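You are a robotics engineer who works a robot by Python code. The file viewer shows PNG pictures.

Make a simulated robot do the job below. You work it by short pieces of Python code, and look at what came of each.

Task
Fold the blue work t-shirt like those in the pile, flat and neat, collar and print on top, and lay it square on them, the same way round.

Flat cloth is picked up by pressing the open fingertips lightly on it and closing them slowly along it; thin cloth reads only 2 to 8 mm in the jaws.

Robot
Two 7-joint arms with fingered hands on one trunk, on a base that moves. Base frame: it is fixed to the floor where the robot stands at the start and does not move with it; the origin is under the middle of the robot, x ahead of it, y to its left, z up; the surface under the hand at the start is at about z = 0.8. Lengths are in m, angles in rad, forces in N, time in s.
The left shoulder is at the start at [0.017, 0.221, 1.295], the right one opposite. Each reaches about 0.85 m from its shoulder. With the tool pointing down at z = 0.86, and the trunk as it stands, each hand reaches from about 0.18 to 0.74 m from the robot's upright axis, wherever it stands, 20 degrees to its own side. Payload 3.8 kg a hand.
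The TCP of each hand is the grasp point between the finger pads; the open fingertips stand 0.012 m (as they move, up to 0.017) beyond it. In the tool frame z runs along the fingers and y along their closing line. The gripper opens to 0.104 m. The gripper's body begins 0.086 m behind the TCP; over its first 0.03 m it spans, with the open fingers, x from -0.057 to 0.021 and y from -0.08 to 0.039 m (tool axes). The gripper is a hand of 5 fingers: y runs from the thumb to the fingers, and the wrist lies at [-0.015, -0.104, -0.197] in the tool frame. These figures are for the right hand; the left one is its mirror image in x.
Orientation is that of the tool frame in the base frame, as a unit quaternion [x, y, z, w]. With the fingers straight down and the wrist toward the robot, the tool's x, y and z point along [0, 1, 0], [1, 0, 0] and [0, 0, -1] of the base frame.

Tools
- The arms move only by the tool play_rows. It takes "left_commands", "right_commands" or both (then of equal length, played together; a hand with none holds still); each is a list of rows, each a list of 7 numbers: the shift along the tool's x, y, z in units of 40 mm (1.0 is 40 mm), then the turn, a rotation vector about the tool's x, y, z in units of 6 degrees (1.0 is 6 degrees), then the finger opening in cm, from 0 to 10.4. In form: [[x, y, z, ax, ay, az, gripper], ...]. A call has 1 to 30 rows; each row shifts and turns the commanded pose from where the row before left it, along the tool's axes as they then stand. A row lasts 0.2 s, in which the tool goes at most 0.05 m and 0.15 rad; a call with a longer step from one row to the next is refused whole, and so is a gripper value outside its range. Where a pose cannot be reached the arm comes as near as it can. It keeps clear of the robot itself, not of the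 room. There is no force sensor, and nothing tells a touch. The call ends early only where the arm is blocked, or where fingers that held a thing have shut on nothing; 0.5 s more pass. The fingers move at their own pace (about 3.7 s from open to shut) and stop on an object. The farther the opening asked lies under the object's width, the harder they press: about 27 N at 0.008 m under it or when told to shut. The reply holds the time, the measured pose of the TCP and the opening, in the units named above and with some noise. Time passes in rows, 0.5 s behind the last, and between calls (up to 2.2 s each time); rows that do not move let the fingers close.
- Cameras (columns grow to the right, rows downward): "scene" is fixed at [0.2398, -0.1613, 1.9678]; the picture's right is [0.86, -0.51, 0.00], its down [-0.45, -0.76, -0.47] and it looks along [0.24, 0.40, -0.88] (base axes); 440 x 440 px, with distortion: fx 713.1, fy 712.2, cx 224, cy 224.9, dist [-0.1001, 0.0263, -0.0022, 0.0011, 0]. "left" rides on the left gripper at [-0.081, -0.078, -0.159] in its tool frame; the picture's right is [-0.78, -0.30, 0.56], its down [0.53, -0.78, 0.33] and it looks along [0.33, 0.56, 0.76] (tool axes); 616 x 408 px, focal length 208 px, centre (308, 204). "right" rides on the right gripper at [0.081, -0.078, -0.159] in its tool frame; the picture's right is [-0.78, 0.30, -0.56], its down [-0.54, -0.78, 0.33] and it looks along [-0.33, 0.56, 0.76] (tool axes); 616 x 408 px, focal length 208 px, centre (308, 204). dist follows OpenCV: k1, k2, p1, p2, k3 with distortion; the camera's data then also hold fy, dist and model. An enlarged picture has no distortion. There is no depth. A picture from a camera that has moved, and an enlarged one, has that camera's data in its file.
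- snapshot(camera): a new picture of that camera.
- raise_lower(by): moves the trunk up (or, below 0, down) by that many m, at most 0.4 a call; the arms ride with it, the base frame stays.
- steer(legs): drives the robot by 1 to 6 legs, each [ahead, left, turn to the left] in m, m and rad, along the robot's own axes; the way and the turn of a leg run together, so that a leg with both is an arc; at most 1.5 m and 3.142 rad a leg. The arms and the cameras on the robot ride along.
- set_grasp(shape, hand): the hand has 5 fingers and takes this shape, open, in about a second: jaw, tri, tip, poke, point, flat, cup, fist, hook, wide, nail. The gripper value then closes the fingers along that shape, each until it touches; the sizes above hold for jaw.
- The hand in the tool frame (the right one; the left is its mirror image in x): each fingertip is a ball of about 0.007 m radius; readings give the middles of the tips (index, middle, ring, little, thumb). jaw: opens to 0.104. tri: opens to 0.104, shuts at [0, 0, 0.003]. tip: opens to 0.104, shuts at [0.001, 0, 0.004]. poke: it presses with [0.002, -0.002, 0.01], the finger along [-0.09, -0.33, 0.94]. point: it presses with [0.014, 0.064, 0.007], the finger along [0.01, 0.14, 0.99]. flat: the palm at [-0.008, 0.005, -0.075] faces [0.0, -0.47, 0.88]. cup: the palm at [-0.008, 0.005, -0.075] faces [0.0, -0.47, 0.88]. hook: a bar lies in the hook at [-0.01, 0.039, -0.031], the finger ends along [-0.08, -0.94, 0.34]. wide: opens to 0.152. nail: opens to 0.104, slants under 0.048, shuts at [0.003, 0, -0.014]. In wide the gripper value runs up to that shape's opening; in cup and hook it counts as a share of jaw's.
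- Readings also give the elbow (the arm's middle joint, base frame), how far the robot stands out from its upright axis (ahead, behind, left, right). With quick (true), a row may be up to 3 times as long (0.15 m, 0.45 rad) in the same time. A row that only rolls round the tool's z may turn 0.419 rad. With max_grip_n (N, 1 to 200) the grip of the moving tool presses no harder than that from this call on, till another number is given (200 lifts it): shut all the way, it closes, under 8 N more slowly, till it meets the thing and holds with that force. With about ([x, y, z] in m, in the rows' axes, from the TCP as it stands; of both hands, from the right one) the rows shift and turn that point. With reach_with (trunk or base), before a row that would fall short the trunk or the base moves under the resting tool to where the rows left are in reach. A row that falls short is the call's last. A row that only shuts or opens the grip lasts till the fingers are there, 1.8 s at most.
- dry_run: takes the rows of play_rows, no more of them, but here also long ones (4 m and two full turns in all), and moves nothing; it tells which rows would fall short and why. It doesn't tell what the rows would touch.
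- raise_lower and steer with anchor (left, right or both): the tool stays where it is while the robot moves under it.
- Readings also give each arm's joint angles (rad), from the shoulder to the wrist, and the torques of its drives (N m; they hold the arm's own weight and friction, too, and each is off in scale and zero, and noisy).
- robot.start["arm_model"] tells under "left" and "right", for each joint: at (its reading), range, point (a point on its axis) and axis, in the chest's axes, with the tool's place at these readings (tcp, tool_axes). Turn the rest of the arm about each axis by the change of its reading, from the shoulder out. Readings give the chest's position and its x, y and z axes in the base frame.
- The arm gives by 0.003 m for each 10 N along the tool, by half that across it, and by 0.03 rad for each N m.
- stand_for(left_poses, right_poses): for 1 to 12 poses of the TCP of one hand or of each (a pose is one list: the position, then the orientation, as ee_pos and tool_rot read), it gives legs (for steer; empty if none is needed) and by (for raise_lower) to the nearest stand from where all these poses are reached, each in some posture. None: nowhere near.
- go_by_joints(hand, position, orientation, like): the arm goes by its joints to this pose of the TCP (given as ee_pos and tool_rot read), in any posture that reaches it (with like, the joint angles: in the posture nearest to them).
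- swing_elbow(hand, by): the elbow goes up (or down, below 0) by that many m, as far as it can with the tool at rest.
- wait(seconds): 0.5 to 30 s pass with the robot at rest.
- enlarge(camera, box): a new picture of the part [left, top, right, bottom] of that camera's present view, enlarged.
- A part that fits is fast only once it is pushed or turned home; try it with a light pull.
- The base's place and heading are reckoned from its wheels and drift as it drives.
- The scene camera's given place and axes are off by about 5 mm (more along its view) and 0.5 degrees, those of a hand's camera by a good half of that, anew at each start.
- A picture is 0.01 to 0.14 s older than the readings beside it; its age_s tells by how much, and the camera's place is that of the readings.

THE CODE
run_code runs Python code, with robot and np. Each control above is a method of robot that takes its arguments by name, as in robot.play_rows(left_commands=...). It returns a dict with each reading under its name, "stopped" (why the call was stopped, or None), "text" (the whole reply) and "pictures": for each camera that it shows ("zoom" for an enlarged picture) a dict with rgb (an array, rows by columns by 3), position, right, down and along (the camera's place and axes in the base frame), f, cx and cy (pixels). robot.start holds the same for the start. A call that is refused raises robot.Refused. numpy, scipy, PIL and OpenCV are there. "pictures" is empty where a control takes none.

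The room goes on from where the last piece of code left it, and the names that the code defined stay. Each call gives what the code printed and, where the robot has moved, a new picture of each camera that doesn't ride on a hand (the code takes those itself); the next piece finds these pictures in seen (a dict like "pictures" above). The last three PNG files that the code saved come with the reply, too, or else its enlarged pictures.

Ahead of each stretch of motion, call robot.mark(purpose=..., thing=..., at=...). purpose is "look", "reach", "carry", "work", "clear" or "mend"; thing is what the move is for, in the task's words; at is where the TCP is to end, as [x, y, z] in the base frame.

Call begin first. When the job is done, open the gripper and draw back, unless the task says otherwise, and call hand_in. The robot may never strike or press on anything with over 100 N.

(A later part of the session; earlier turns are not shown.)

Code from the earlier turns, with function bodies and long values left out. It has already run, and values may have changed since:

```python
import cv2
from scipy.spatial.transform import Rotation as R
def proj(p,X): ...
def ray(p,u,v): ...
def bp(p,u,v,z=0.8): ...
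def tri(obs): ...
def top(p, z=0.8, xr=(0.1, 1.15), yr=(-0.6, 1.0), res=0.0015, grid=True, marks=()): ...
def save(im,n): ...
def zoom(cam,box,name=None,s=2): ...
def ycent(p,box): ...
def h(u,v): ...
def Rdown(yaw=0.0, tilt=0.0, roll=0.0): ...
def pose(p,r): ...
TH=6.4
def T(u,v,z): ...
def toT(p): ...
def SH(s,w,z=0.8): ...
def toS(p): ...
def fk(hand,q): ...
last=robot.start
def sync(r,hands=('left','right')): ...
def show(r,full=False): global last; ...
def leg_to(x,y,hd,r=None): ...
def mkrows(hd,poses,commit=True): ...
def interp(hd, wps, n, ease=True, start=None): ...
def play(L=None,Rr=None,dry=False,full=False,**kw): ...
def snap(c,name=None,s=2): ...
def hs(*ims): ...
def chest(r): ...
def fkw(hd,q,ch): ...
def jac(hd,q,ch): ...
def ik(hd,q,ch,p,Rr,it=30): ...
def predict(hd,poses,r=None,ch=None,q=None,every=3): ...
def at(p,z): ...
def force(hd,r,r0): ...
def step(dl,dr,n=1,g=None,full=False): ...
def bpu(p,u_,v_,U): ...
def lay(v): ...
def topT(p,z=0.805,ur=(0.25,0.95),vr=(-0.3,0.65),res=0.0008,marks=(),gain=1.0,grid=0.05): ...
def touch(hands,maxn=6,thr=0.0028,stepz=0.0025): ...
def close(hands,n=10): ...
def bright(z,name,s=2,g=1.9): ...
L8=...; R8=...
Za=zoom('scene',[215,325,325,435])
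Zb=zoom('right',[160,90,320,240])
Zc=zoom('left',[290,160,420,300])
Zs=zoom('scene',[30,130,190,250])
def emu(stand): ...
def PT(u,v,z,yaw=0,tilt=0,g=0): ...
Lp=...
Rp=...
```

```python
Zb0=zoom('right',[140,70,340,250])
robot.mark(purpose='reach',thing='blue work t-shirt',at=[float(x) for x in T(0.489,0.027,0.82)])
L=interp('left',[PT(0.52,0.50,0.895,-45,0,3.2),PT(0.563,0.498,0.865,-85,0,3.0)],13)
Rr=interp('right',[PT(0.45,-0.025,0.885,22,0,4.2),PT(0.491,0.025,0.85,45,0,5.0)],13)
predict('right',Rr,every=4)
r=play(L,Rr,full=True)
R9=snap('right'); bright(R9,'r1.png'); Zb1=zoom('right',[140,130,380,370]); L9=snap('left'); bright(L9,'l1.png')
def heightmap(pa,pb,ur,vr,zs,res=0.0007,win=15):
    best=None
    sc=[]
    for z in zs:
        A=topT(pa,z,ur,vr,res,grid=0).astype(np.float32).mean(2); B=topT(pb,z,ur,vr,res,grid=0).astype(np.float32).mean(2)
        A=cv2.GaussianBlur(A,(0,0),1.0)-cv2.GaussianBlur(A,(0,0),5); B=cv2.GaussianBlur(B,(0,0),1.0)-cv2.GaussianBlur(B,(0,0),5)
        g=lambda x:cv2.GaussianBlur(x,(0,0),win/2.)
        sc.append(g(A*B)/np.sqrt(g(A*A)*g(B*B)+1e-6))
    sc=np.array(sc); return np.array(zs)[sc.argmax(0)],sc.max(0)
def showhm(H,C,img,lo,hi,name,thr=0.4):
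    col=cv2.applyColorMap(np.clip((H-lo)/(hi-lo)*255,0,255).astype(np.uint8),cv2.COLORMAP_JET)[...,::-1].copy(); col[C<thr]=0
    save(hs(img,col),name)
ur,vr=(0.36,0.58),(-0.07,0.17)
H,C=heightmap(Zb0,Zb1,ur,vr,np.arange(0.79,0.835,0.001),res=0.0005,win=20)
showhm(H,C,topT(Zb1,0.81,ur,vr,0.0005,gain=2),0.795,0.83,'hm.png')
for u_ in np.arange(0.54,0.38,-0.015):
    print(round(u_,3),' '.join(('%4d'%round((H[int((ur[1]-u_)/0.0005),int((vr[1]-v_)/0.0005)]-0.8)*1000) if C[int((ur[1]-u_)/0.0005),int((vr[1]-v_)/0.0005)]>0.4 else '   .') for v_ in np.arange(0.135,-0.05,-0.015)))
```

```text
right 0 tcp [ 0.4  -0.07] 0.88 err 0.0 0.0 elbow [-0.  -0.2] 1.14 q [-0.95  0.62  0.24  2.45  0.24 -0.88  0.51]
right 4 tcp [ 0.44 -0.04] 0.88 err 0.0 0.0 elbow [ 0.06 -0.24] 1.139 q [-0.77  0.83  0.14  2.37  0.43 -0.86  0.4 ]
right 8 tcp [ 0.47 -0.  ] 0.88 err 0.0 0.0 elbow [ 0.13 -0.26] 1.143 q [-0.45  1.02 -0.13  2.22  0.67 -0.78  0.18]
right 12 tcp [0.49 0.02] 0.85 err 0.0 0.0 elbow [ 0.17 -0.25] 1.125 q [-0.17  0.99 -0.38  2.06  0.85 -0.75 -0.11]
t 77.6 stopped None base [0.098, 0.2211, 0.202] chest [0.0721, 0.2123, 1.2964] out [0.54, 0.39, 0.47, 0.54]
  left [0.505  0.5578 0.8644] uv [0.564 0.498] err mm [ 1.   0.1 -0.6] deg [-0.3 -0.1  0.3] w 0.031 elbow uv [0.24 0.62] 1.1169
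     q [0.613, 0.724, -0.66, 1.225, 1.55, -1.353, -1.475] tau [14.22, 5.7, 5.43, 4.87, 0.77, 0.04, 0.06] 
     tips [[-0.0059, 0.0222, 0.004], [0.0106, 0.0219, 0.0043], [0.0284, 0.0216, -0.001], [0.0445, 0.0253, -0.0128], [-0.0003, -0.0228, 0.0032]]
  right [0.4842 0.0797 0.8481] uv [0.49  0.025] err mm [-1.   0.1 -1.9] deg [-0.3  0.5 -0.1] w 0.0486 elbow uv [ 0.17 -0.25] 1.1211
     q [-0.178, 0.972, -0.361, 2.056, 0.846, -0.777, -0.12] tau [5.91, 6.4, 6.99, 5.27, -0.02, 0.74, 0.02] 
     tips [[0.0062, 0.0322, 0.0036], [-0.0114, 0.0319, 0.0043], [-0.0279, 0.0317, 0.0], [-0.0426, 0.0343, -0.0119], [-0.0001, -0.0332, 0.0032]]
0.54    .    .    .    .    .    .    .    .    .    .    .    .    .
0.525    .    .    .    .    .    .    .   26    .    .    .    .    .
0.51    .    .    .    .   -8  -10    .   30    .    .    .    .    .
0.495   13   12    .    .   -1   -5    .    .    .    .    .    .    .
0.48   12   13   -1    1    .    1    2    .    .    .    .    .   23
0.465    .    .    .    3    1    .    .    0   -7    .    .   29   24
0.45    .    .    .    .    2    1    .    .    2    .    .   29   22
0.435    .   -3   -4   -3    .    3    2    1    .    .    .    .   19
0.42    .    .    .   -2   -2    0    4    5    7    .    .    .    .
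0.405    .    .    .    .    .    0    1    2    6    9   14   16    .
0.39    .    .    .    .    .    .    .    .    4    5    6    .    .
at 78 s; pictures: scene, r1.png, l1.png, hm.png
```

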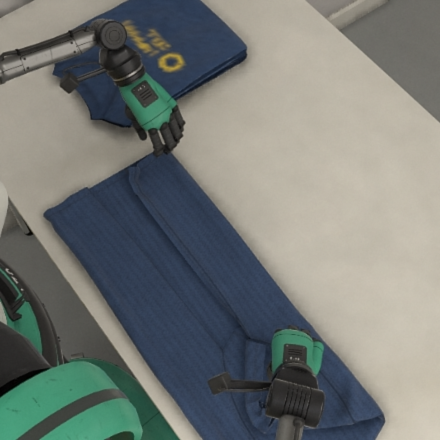

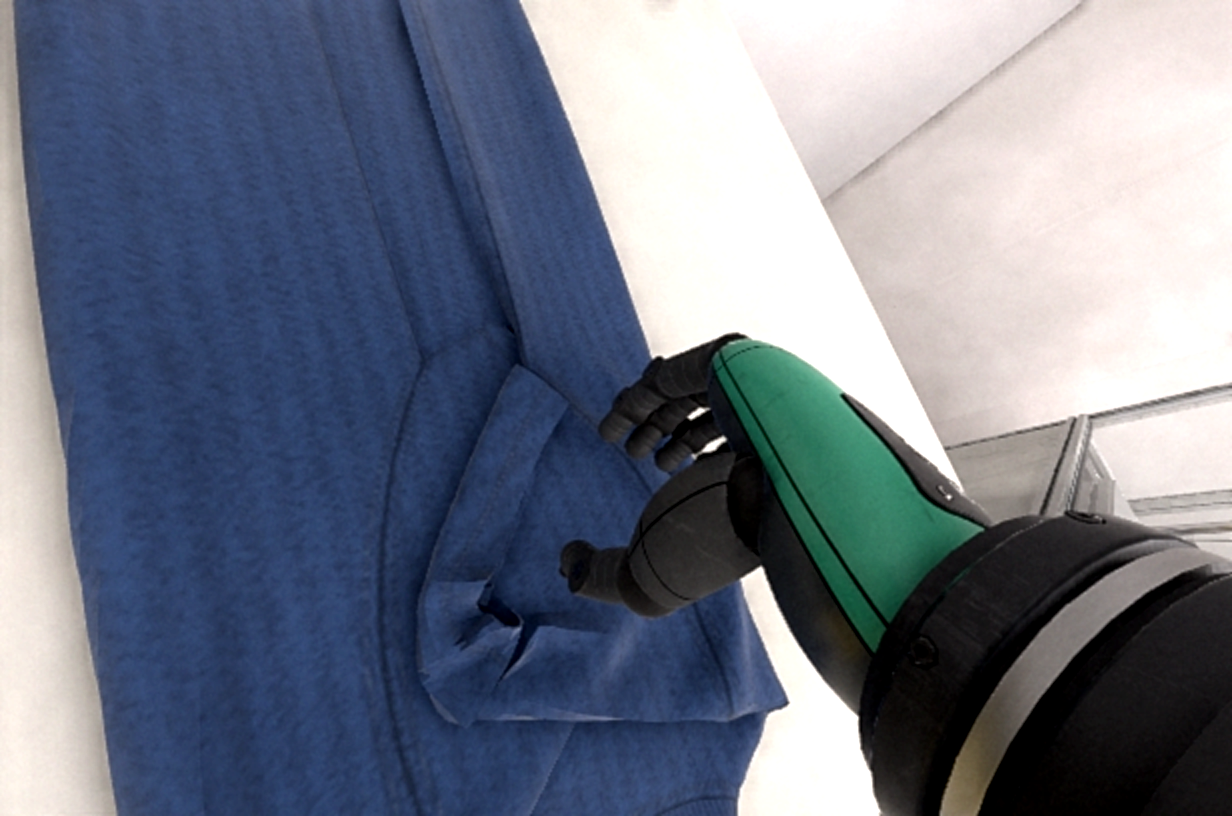

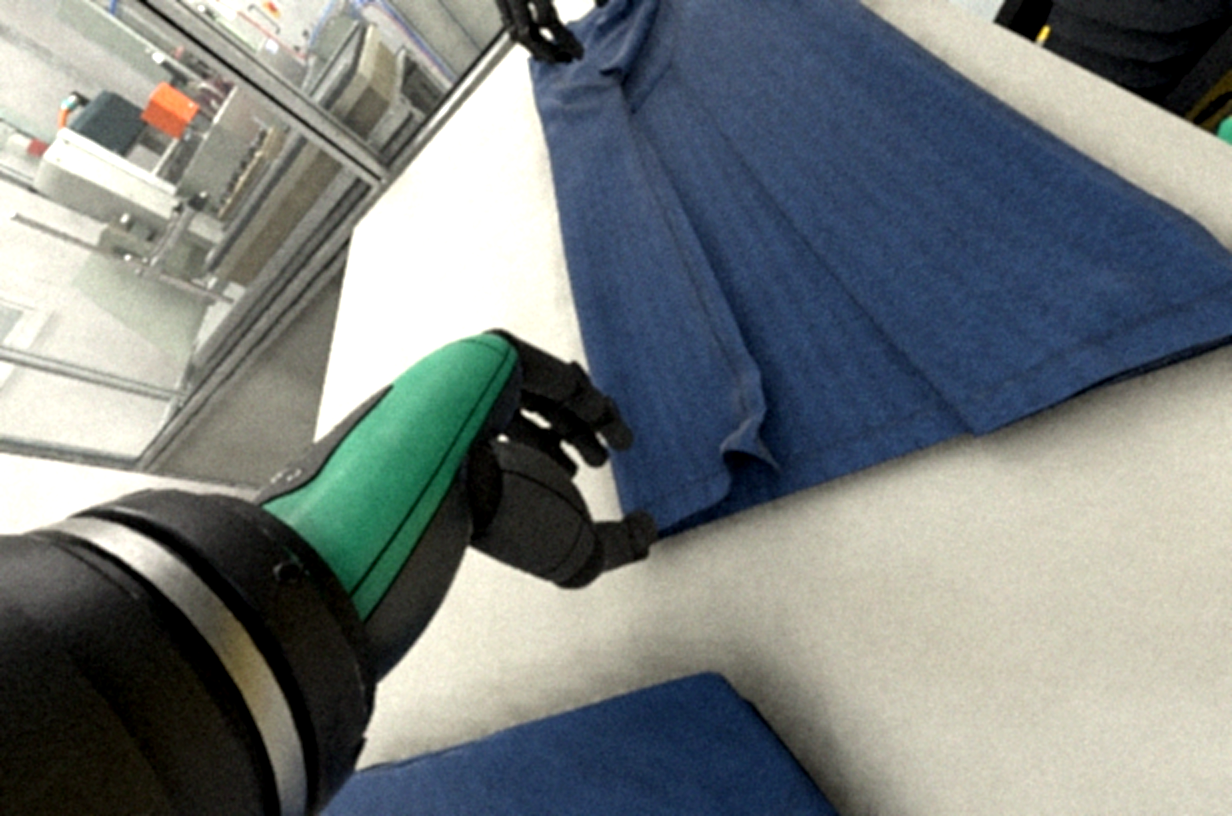

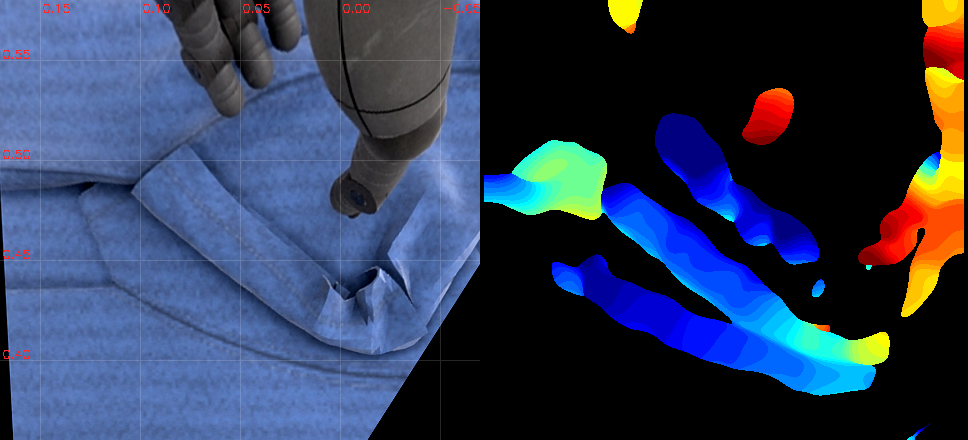

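```python
def PR(u,v,z,yaw,tilt,roll,g): return (T(u,v,z),Rdown(TH+yaw,tilt,roll),g)
Rr=interp('right',[PR(0.487,0.019,0.830,44,0,-8,4.4),PR(0.482,0.022,0.8205,44,0,-12,4.4)],4)
Rr+=interp('right',[PR(0.450,0.052,0.821,44,0,-12,4.4),PR(0.425,0.076,0.821,44,0,-12,4.4),PR(0.405,0.10,0.835,47,0,-10,4.2),PR(0.39,0.16,0.87,56,0,-5,3.8)],13,start=Rr[-1])
q=predict('right',Rr,every=2)
d=play(None,Rr,dry=True)
```

```text
right 0 tcp [0.49 0.02] 0.84 err 0.0 0.0 elbow [ 0.16 -0.25] 1.119 q [-0.21  0.97 -0.35  2.07  0.76 -0.75 -0.1 ]
right 2 tcp [0.49 0.02] 0.83 err 0.0 0.0 elbow [ 0.15 -0.24] 1.105 q [-0.28  0.89 -0.36  2.08  0.49 -0.74 -0.03]
right 4 tcp [0.48 0.03] 0.82 err 0.0 0.0 elbow [ 0.13 -0.23] 1.096 q [-0.32  0.84 -0.37  2.11  0.36 -0.75 -0.  ]
right 6 tcp [0.46 0.04] 0.82 err 0.0 0.0 elbow [ 0.12 -0.22] 1.089 q [-0.36  0.8  -0.38  2.15  0.27 -0.78  0.03]
right 8 tcp [0.43 0.07] 0.82 err 0.0 0.0 elbow [ 0.1  -0.21] 1.081 q [-0.41  0.74 -0.41  2.2   0.16 -0.82  0.06]
right 10 tcp [0.41 0.09] 0.83 err 0.0 0.0 elbow [ 0.1 -0.2] 1.079 q [-0.43  0.72 -0.45  2.26  0.12 -0.86  0.06]
right 12 tcp [0.4  0.12] 0.85 err 0.0 0.0 elbow [ 0.1 -0.2] 1.075 q [-0.39  0.72 -0.5   2.31  0.18 -0.91  0.02]
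right 14 tcp [0.39 0.14] 0.86 err 0.0 0.0 elbow [ 0.12 -0.19] 1.067 q [-0.32  0.7  -0.55  2.33  0.24 -0.98 -0.02]
right 16 tcp [0.39 0.16] 0.87 err 0.0 0.0 elbow [ 0.13 -0.19] 1.059 q [-0.26  0.67 -0.59  2.33  0.29 -1.03 -0.05]
every row is in reach
right fingertips at the last pose, as now bent (base frame): [[0.378, 0.233, 0.864], [0.393, 0.226, 0.866], [0.408, 0.218, 0.871], [0.421, 0.213, 0.884], [0.353, 0.173, 0.866]]
at 78 s; pictures: scene
```

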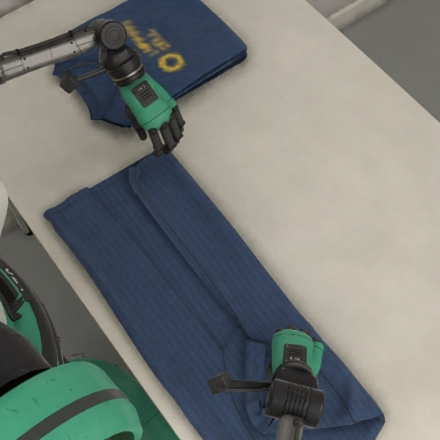

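```python
robot.mark(purpose='work',thing='blue work t-shirt',at=[float(x) for x in T(0.425,0.076,0.821)])
r=play(None,Rr[:8],full=True)
R9=zoom('right',[140,130,380,370]); bright(R9,'r1.png')
```

```text
t 79.7 stopped None base [0.098, 0.2211, 0.202] chest [0.0713, 0.2125, 1.2964] out [0.54, 0.39, 0.48, 0.49]
  left [0.5045 0.5579 0.8648] uv [0.564 0.498] err mm [ 0.5  0.2 -0.2] deg [-0.3 -0.1  0.5] w 0.031 elbow uv [0.24 0.62] 1.1169
     q [0.613, 0.724, -0.658, 1.229, 1.548, -1.349, -1.47] tau [13.97, 5.76, 5.5, 4.63, 0.88, 0.01, 0.03] 
     tips [[-0.0059, 0.0222, 0.004], [0.0106, 0.0219, 0.0043], [0.0284, 0.0216, -0.001], [0.0445, 0.0253, -0.0128], [-0.0003, -0.0228, 0.0032]]
  right [0.4361 0.1054 0.8193] uv [0.445 0.056] err mm [-1.1  0.4 -1.7] deg [0.  0.3 0.1] w 0.0439 elbow uv [ 0.11 -0.21] 1.085
     q [-0.379, 0.771, -0.4, 2.171, 0.223, -0.803, 0.044] tau [4.25, 4.1, 4.48, 6.1, -0.41, 0.56, 0.03] 
     tips [[0.0058, 0.0289, 0.004], [-0.0109, 0.0286, 0.004], [-0.0285, 0.0302, 0.0], [-0.043, 0.0313, -0.0112], [0.0, -0.0298, 0.0038]]
at 80 s; pictures: scene, r1.png
```

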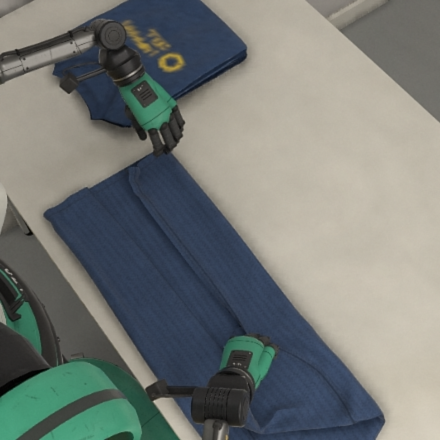

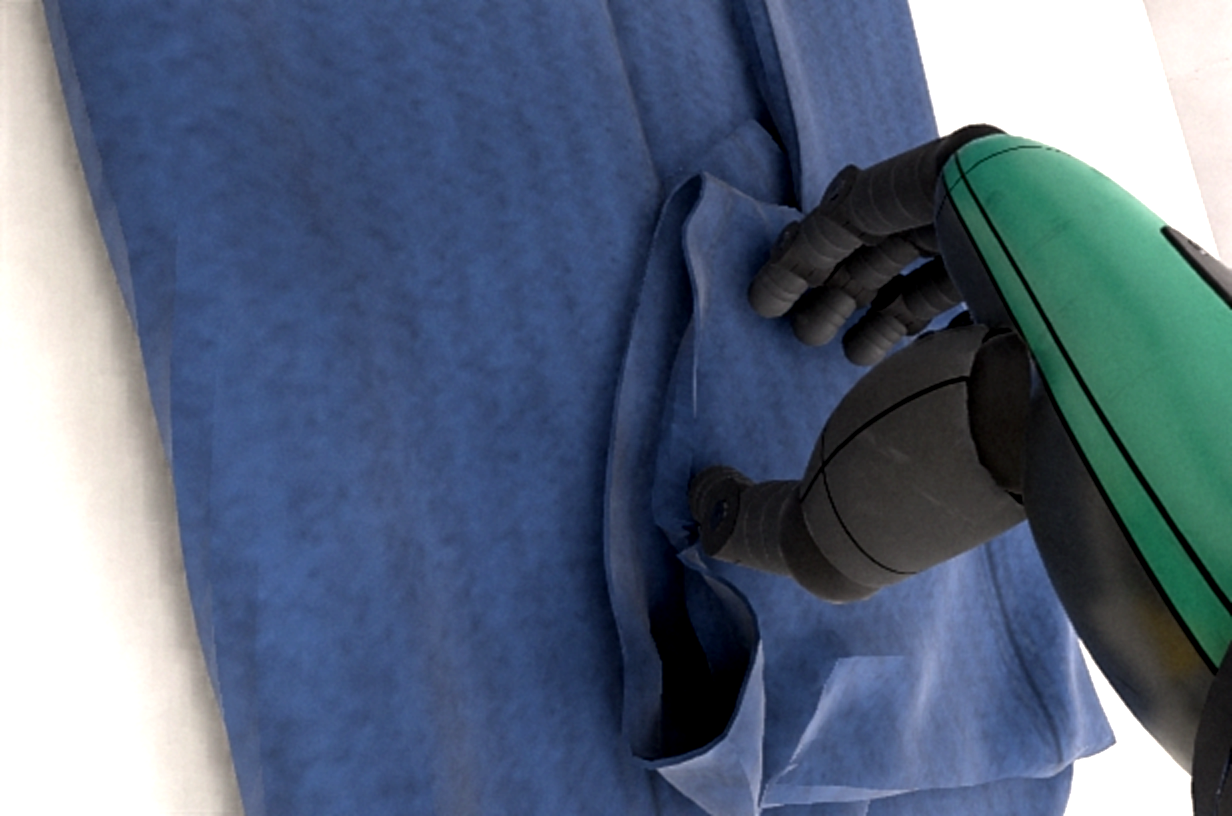

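```python
R9b=zoom('right',[200,220,380,408]); bright(R9b,'r1.png')
save(hs(topT(R9b,0.81,(0.33,0.53),(-0.08,0.12),0.0004,gain=2),topT(R9b,0.825,(0.33,0.53),(-0.08,0.12),0.0004,gain=2)),'t1.png')
Za=zoom('scene',[200,350,310,440]); bright(Za,'z.png')
print(toT(R9b['position']),R9b['position'][2])
```

```text
[0.31204434 0.08253109] 0.9588
at 80 s; pictures: r1.png, t1.png, z.png
```

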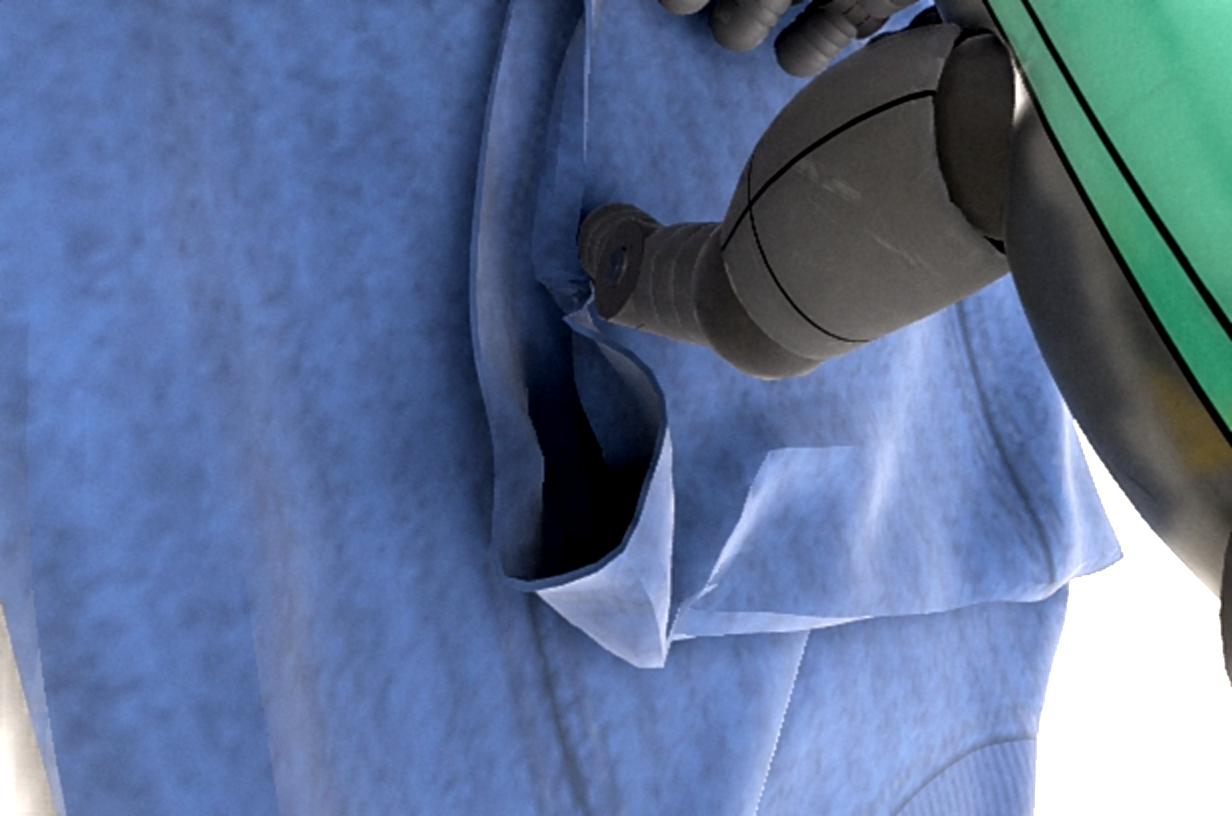

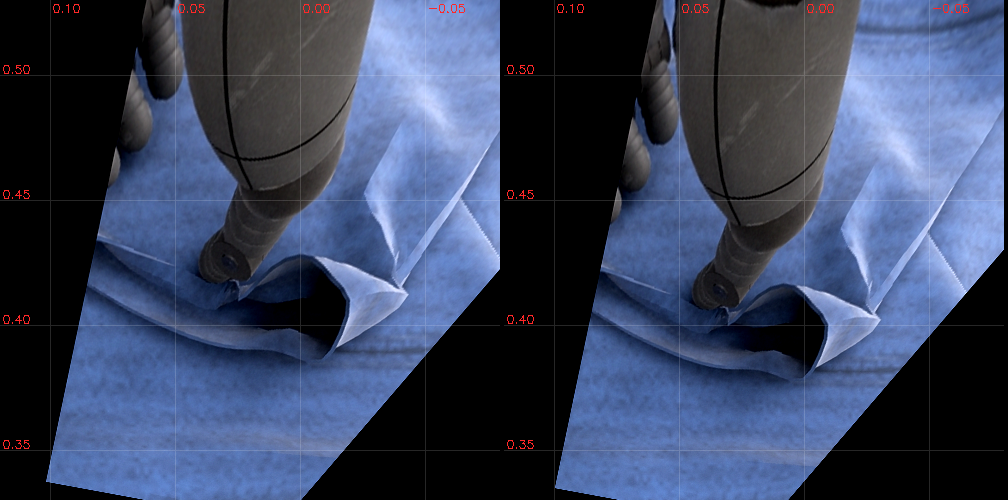

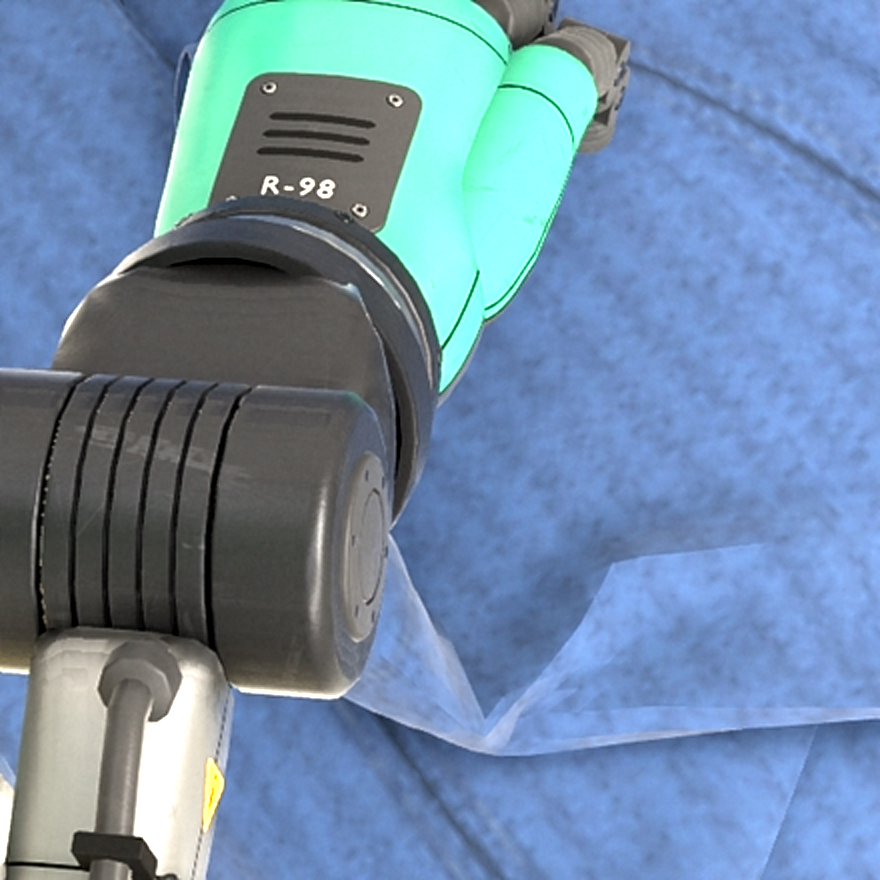

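```python
Rr=interp('right',[PR(0.445,0.036,0.8215,44,0,-12,4.4),PR(0.430,0.024,0.8215,44,0,-12,4.4),PR(0.400,0.022,0.821,44,0,-11,4.4),PR(0.378,0.026,0.822,44,0,-9,4.4),PR(0.368,0.045,0.838,46,0,-8,4.3),PR(0.385,0.16,0.868,58,0,-5,3.8)],18)
q=predict('right',Rr,every=3)
d=play(None,Rr,dry=True)
if 'every row' in d['text']:
    r=play(None,Rr,full=True)
    Za=zoom('scene',[200,330,310,440]); bright(Za,'z.png'); R9=snap('right'); bright(R9,'r1.png')
```

```text
right 0 tcp [0.45 0.05] 0.82 err 0.0 0.0 elbow [ 0.11 -0.22] 1.092 q [-0.4   0.8  -0.38  2.18  0.24 -0.78  0.05]
right 3 tcp [0.43 0.02] 0.82 err 0.0 0.0 elbow [ 0.1  -0.24] 1.116 q [-0.53  0.88 -0.29  2.22  0.25 -0.71  0.08]
right 6 tcp [0.38 0.03] 0.82 err 0.0 0.0 elbow [ 0.07 -0.25] 1.138 q [-0.72  0.9  -0.23  2.29  0.19 -0.65  0.13]
right 9 tcp [0.37 0.06] 0.84 err 0.0 0.0 elbow [ 0.08 -0.25] 1.134 q [-0.67  0.91 -0.29  2.38  0.22 -0.73  0.1 ]
right 12 tcp [0.37 0.1 ] 0.86 err 0.0 0.0 elbow [ 0.1  -0.23] 1.107 q [-0.48  0.86 -0.43  2.39  0.28 -0.86  0.03]
right 15 tcp [0.38 0.14] 0.87 err 0.0 0.0 elbow [ 0.12 -0.21] 1.078 q [-0.32  0.76 -0.55  2.36  0.31 -0.97 -0.04]
right 17 tcp [0.38 0.16] 0.87 err 0.0 0.0 elbow [ 0.13 -0.19] 1.064 q [-0.26  0.7  -0.61  2.33  0.32 -1.01 -0.07]
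every row is in reach
right fingertips at the last pose, as now bent (base frame): [[0.371, 0.23, 0.862], [0.386, 0.223, 0.864], [0.402, 0.217, 0.869], [0.415, 0.213, 0.882], [0.351, 0.175, 0.864]]
t 84.3 stopped None base [0.098, 0.2211, 0.202] chest [0.0717, 0.2125, 1.2964] out [0.54, 0.39, 0.48, 0.47]
  left [0.5048 0.558  0.8646] uv [0.564 0.498] err mm [ 0.8  0.3 -0.4] deg [-0.3 -0.1  0.5] w 0.031 elbow uv [0.24 0.62] 1.1169
     q [0.613, 0.724, -0.658, 1.229, 1.548, -1.349, -1.47] tau [14.3, 5.53, 5.59, 4.42, 0.87, -0.04, -0.02] 
     tips [[-0.0059, 0.0222, 0.004], [0.0106, 0.0219, 0.0043], [0.0284, 0.0216, -0.001], [0.0445, 0.0253, -0.0128], [-0.0003, -0.0228, 0.0032]]
  right [0.3637 0.2023 0.8666] uv [0.384 0.16 ] err mm [-1.1  0.4 -1.4] deg [-0.1  0.2  0.2] w 0.0386 elbow uv [ 0.13 -0.19] 1.063
     q [-0.253, 0.698, -0.609, 2.33, 0.318, -1.014, -0.072] tau [3.3, 2.62, 3.17, 6.93, -0.28, 0.68, 0.01] 
     tips [[0.0061, 0.0262, 0.004], [-0.0105, 0.0263, 0.0044], [-0.0282, 0.0272, -0.0003], [-0.0426, 0.0289, -0.0132], [-0.0004, -0.027, 0.0035]]
at 84 s; pictures: scene, z.png, r1.png
```

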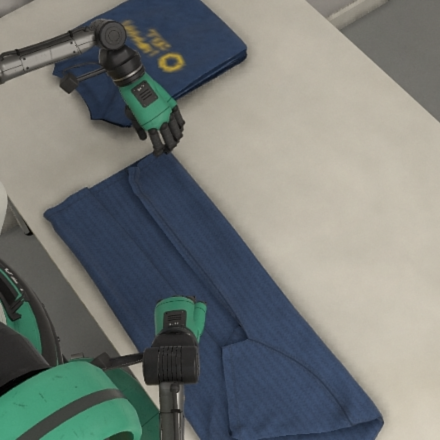

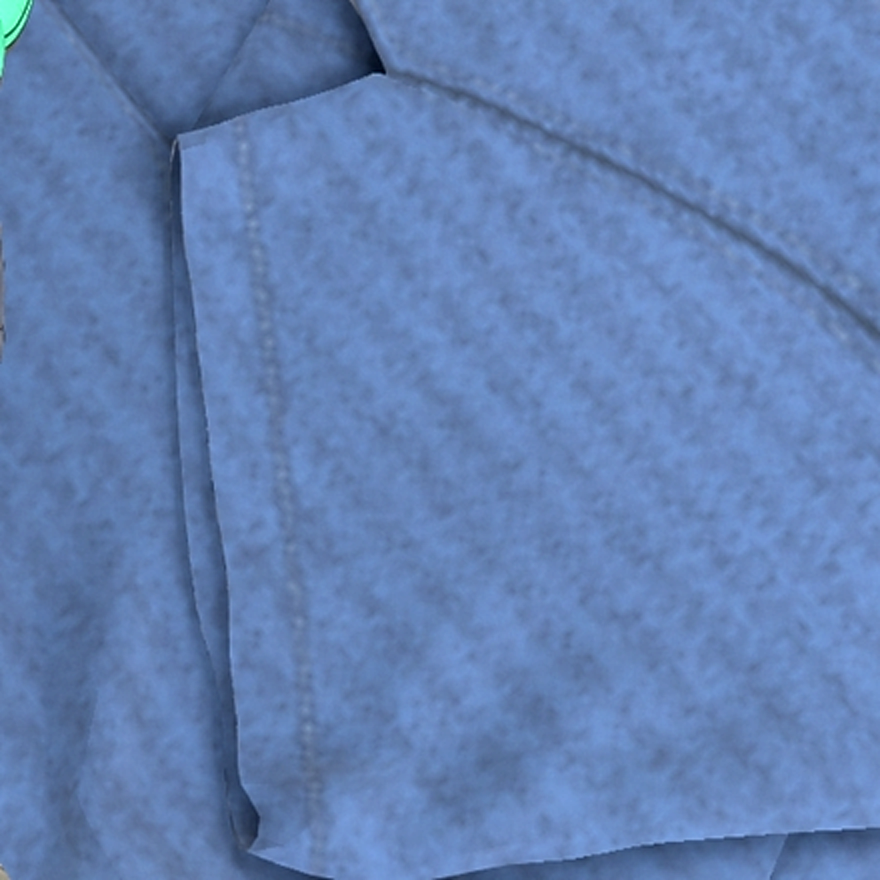

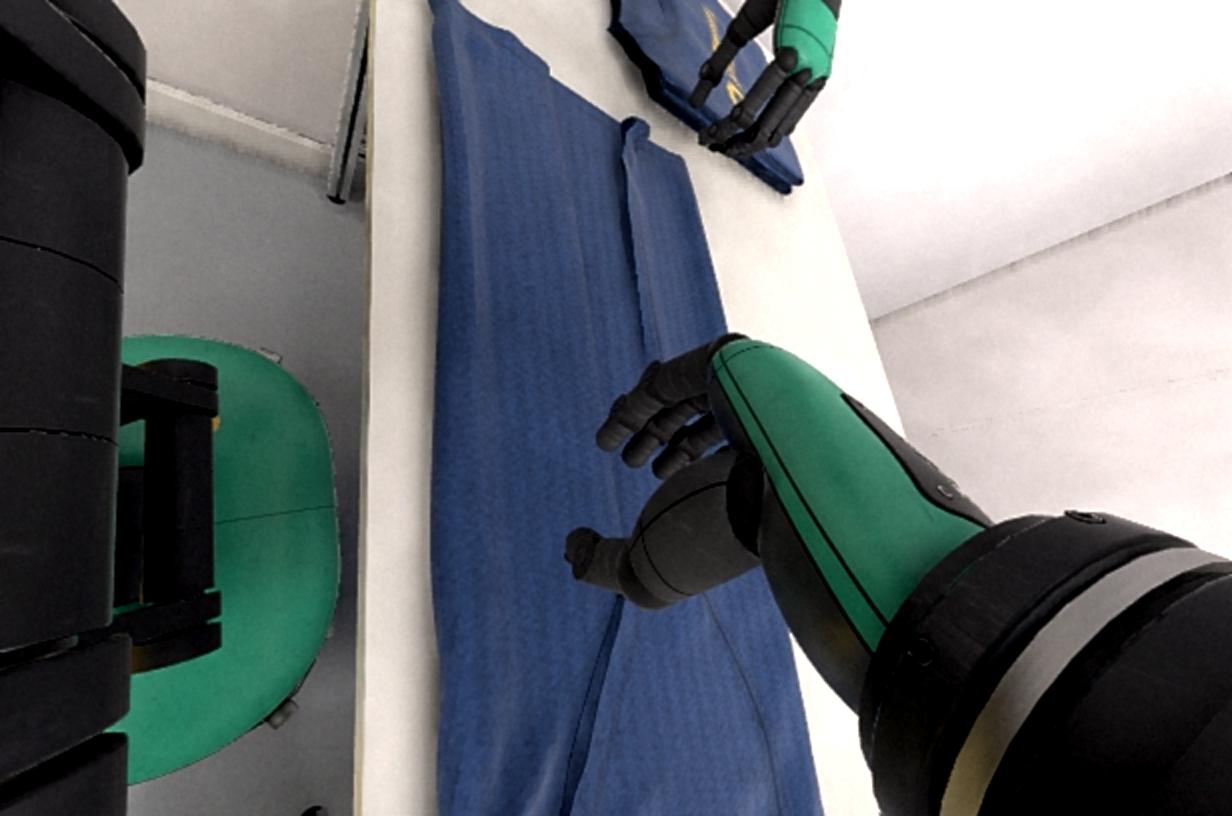

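```python
S9=snap('scene'); save(topT(S9,z=0.808,gain=1.8,ur=(0.25,0.7)),'t0.png')
robot.mark(purpose='reach',thing='blue work t-shirt',at=[float(x) for x in T(0.372,0.50,0.81)])
Rr=interp('right',[PT(0.378,0.36,0.875,76,0,3.3),PT(0.374,0.497,0.845,85,0,3.0)],11)
L=interp('left',[PT(0.563,0.497,0.845,-85,0,3.0)],11)
predict('right',Rr,every=5)
d=play(L,Rr,dry=True)
if 'every row' in d['text']:
    r=play(L,Rr,full=True)
    R9=snap('right'); L9=snap('left'); bright(R9,'r1.png')
    save(hs(topT(R9,z=0.803,ur=(0.28,0.65),vr=(0.35,0.62),res=0.0005,gain=1.5),topT(L9,z=0.808,ur=(0.28,0.65),vr=(0.35,0.62),res=0.0005,gain=1.5)),'t1.png')
```

```text
right 0 tcp [0.38 0.18] 0.87 err 0.0 0.0 elbow [ 0.14 -0.18] 1.053 q [-0.2   0.64 -0.65  2.31  0.31 -1.05 -0.09]
right 5 tcp [0.38 0.35] 0.87 err 0.0 0.0 elbow [ 0.21 -0.04] 1.008 q [ 0.14  0.18 -0.94  1.94  0.35 -1.22 -0.23]
right 10 tcp [0.37 0.5 ] 0.84 err 0.0 0.0 elbow [0.25 0.09] 1.037 q [ 0.35 -0.24 -1.06  1.31  0.38 -1.06 -0.35]
every row is in reach
left fingertips at the last pose, as now bent (base frame): [[0.503, 0.534, 0.841], [0.52, 0.538, 0.841], [0.537, 0.541, 0.845], [0.552, 0.541, 0.858], [0.5, 0.58, 0.842]]
right fingertips at the last pose, as now bent (base frame): [[0.307, 0.561, 0.839], [0.324, 0.562, 0.839], [0.341, 0.563, 0.843], [0.355, 0.566, 0.855], [0.315, 0.508, 0.84]]
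t 86.9 stopped None base [0.098, 0.2211, 0.202] chest [0.0717, 0.213, 1.2956] out [0.54, 0.39, 0.47, 0.34]
  left [0.5051 0.5576 0.8451] uv [0.564 0.498] err mm [1.  0.9 0.1] deg [-0.3 -0.3  0.5] w 0.031 elbow uv [0.25 0.61] 1.1109
     q [0.607, 0.695, -0.667, 1.173, 1.539, -1.328, -1.511] tau [13.93, 5.22, 5.28, 4.23, 0.9, -0.04, -0.02] 
     tips [[-0.0059, 0.0222, 0.004], [0.0106, 0.0219, 0.0043], [0.0284, 0.0216, -0.001], [0.0445, 0.0253, -0.0128], [-0.0003, -0.0228, 0.0032]]
  right [0.3144 0.5358 0.8437] uv [0.372 0.497] err mm [-1.9  0.2 -1.3] deg [-0.3  0.1  0.1] w 0.0306 elbow uv [0.3  0.07] 1.054
     q [0.553, -0.155, -1.281, 1.311, 0.55, -0.979, -0.143] tau [9.5, -7.18, 5.14, 6.81, -0.19, 0.74, 0.05] 
     tips [[0.0061, 0.0221, 0.0036], [-0.0107, 0.0223, 0.0038], [-0.0278, 0.0231, -0.0001], [-0.0429, 0.0247, -0.0127], [-0.0002, -0.0224, 0.0027]]
at 87 s; pictures: scene, t0.png, r1.png, t1.png
```

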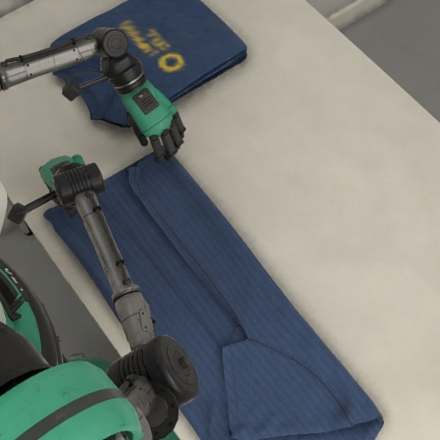

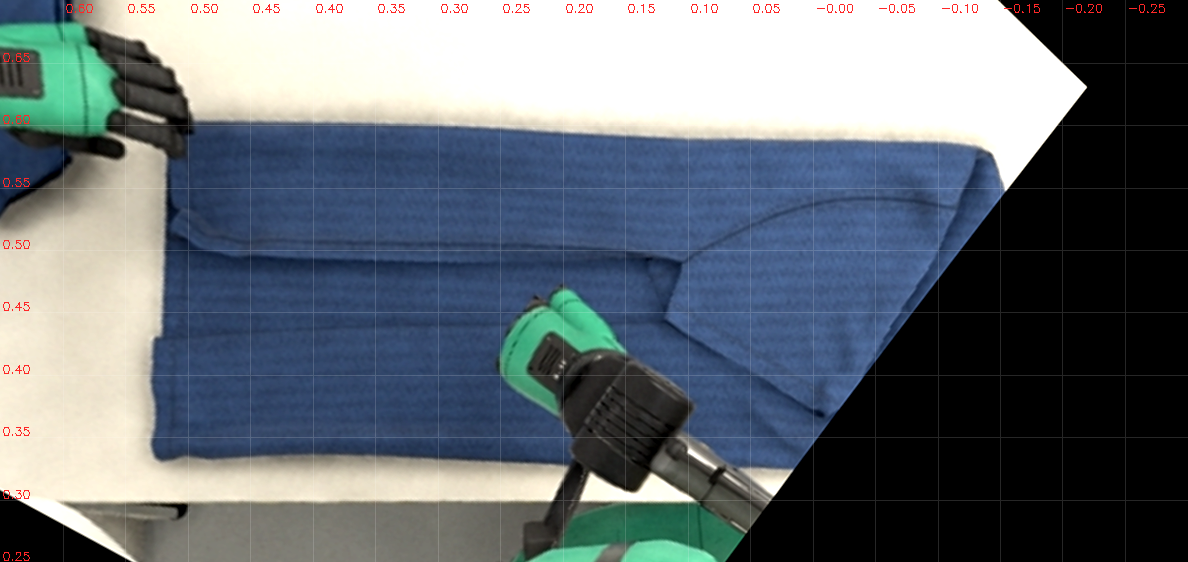

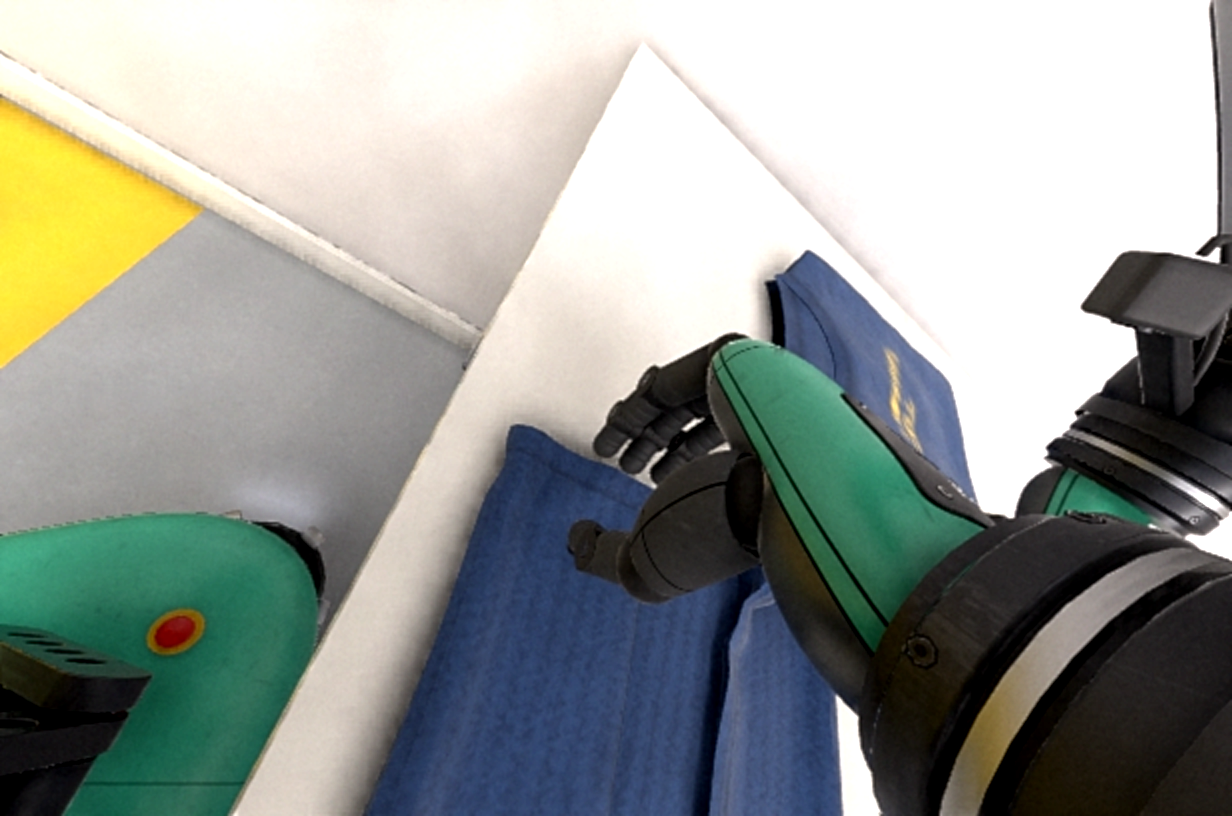

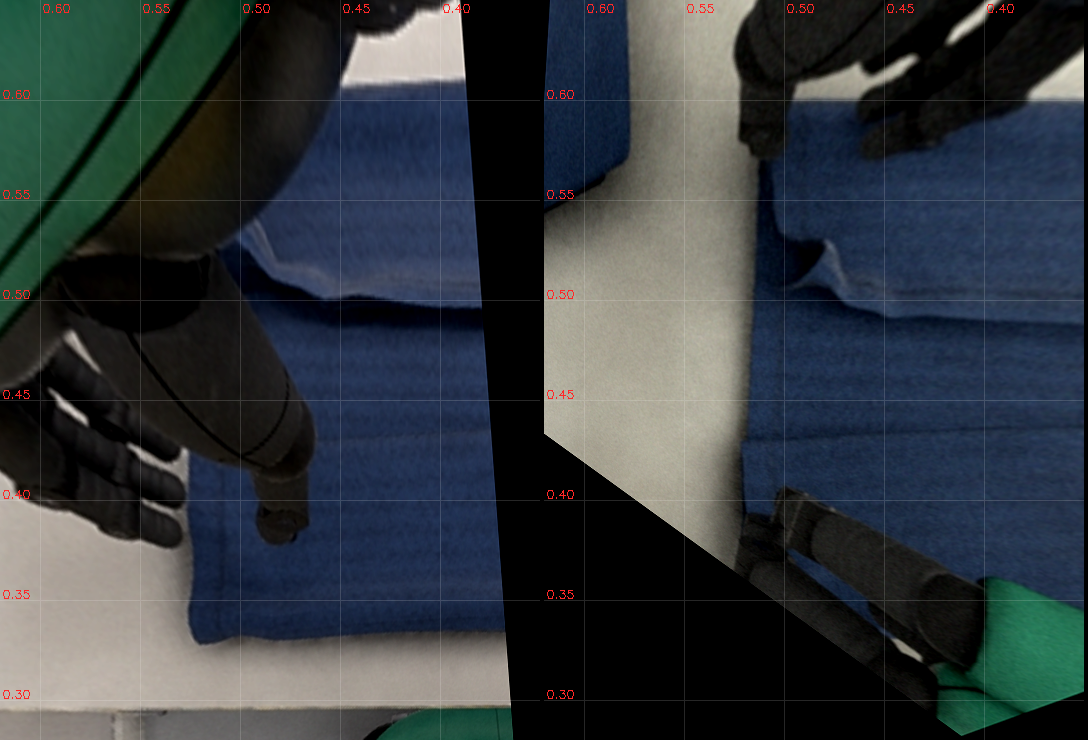

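```python
L=interp('left',[PT(0.563,0.494,0.818,-85,0,3.0)],3); Rr=interp('right',[PT(0.370,0.501,0.815,85,0,3.0)],3)
r=play(L,Rr)
dn,r0=touch(['left','right'])
if all(dn.values()):
    r=close(['left','right'],n=9)
    L4=zoom('left',[240,160,400,320]); bright(L4,'l1.png',g=1.5); R4=zoom('right',[220,160,380,320]); bright(R4,'r1.png',g=1.5)
```

```text
t 87.9 stopped None base [0.098, 0.2211, 0.202] chest [0.0719, 0.2126, 1.2958] out [0.54, 0.39, 0.45, 0.34]
  left [0.5053 0.5531 0.8184] uv [0.564 0.493] err mm [ 0.9 -0.6  0.4] deg [-0.3 -0.   0.2] w 0.031 elbow uv [0.25 0.6 ] 1.1039
  right [0.3099 0.5388 0.8137] uv [0.368 0.501] err mm [-1.9 -0.3 -1.3] deg [-0.   0.5  0.2] w 0.0306 elbow uv [0.31 0.08] 1.0612
t 88.9 stopped None base [0.098, 0.2211, 0.202] chest [0.0713, 0.2121, 1.296] out [0.54, 0.39, 0.45, 0.34]
  left [0.5048 0.5537 0.816 ] uv [0.563 0.494] err mm [0.4 0.  0.5] deg [-0.3 -0.   0.2] w 0.031 elbow uv [0.25 0.6 ] 1.104
  right [0.3096 0.5392 0.812 ] uv [0.368 0.501] err mm [-2.2  0.1 -0.5] deg [0.1 0.5 0.1] w 0.0306 elbow uv [0.31 0.08] 1.0639
    left z 0.816 F [-0.5 -0.7  2.1] ez 0.1
    right z 0.812 F [-0.3 -0.7  2.1] ez 0.8
t 89.6 stopped None base [0.098, 0.2211, 0.202] chest [0.071, 0.2113, 1.2963] out [0.54, 0.39, 0.45, 0.34]
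  left [0.5054 0.5533 0.8153] uv [0.564 0.494] err mm [ 1.  -0.4  2.3] deg [-0.4 -0.2  0.3] w 0.0298 elbow uv [0.25 0.6 ] 1.103
  right [0.3095 0.5392 0.8115] uv [0.368 0.501] err mm [-2.3  0.1  1.5] deg [0.2 0.5 0.1] w 0.0304 elbow uv [0.32 0.08] 1.0671
    left z 0.8153 F [ 0.4 -0.3  5.1] ez 1.9
    right z 0.8115 F [-0.5  0.2  3.8] ez 2.8
t 90.4 stopped None base [0.098, 0.2211, 0.202] chest [0.0709, 0.2112, 1.2959] out [0.54, 0.39, 0.45, 0.34]
  left [0.5054 0.5534 0.8154] uv [0.564 0.494] err mm [ 1.  -0.3  2.4] deg [-0.4 -0.2  0.3] w 0.0295 elbow uv [0.25 0.6 ] 1.1031
  right [0.3091 0.5397 0.8111] uv [0.367 0.502] err mm [-2.7  0.6  3.6] deg [0.3 0.5 0.2] w 0.0298 elbow uv [0.32 0.08] 1.0699
    left z 0.8154 F [1.4 0.1 4.8] ez 2.0
    right z 0.8111 F [-0.8 -0.9  8.6] ez 4.9
t 93.1 stopped None base [0.098, 0.2211, 0.202] chest [0.0708, 0.2114, 1.296] out [0.54, 0.39, 0.45, 0.34]
  left [0.5052 0.5537 0.8155] uv [0.564 0.494] err mm [0.8 0.  2.5] deg [-0.2 -0.1  0.2] w 0.0051 elbow uv [0.25 0.6 ] 1.1031
     q [0.607, 0.641, -0.684, 1.07, 1.525, -1.297, -1.583] tau [11.65, 4.65, 3.21, 2.97, 0.21, -0.11, -0.04] 
     tips [[-0.0031, 0.0101, 0.0045], [0.0116, 0.0095, 0.0028], [0.0283, 0.0053, 0.001], [0.0428, 0.0061, -0.0121], [-0.0007, -0.0051, 0.0009]]
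  right [0.3093 0.5399 0.8107] uv [0.368 0.502] err mm [-2.5  0.8  3.2] deg [0.3 0.5 0.2] w 0.0063 elbow uv [0.32 0.08] 1.0699
     q [0.67, -0.157, -1.471, 1.19, 0.67, -0.798, -0.047] tau [7.5, -4.42, 2.83, 2.82, -0.18, -0.32, 0.0] 
     tips [[0.0091, 0.01, 0.0035], [-0.0114, 0.0104, 0.0028], [-0.0283, 0.0056, 0.0004], [-0.0433, 0.0066, -0.0112], [0.0021, -0.0019, -0.0003]]
at 94 s; pictures: scene, l1.png, r1.png
```

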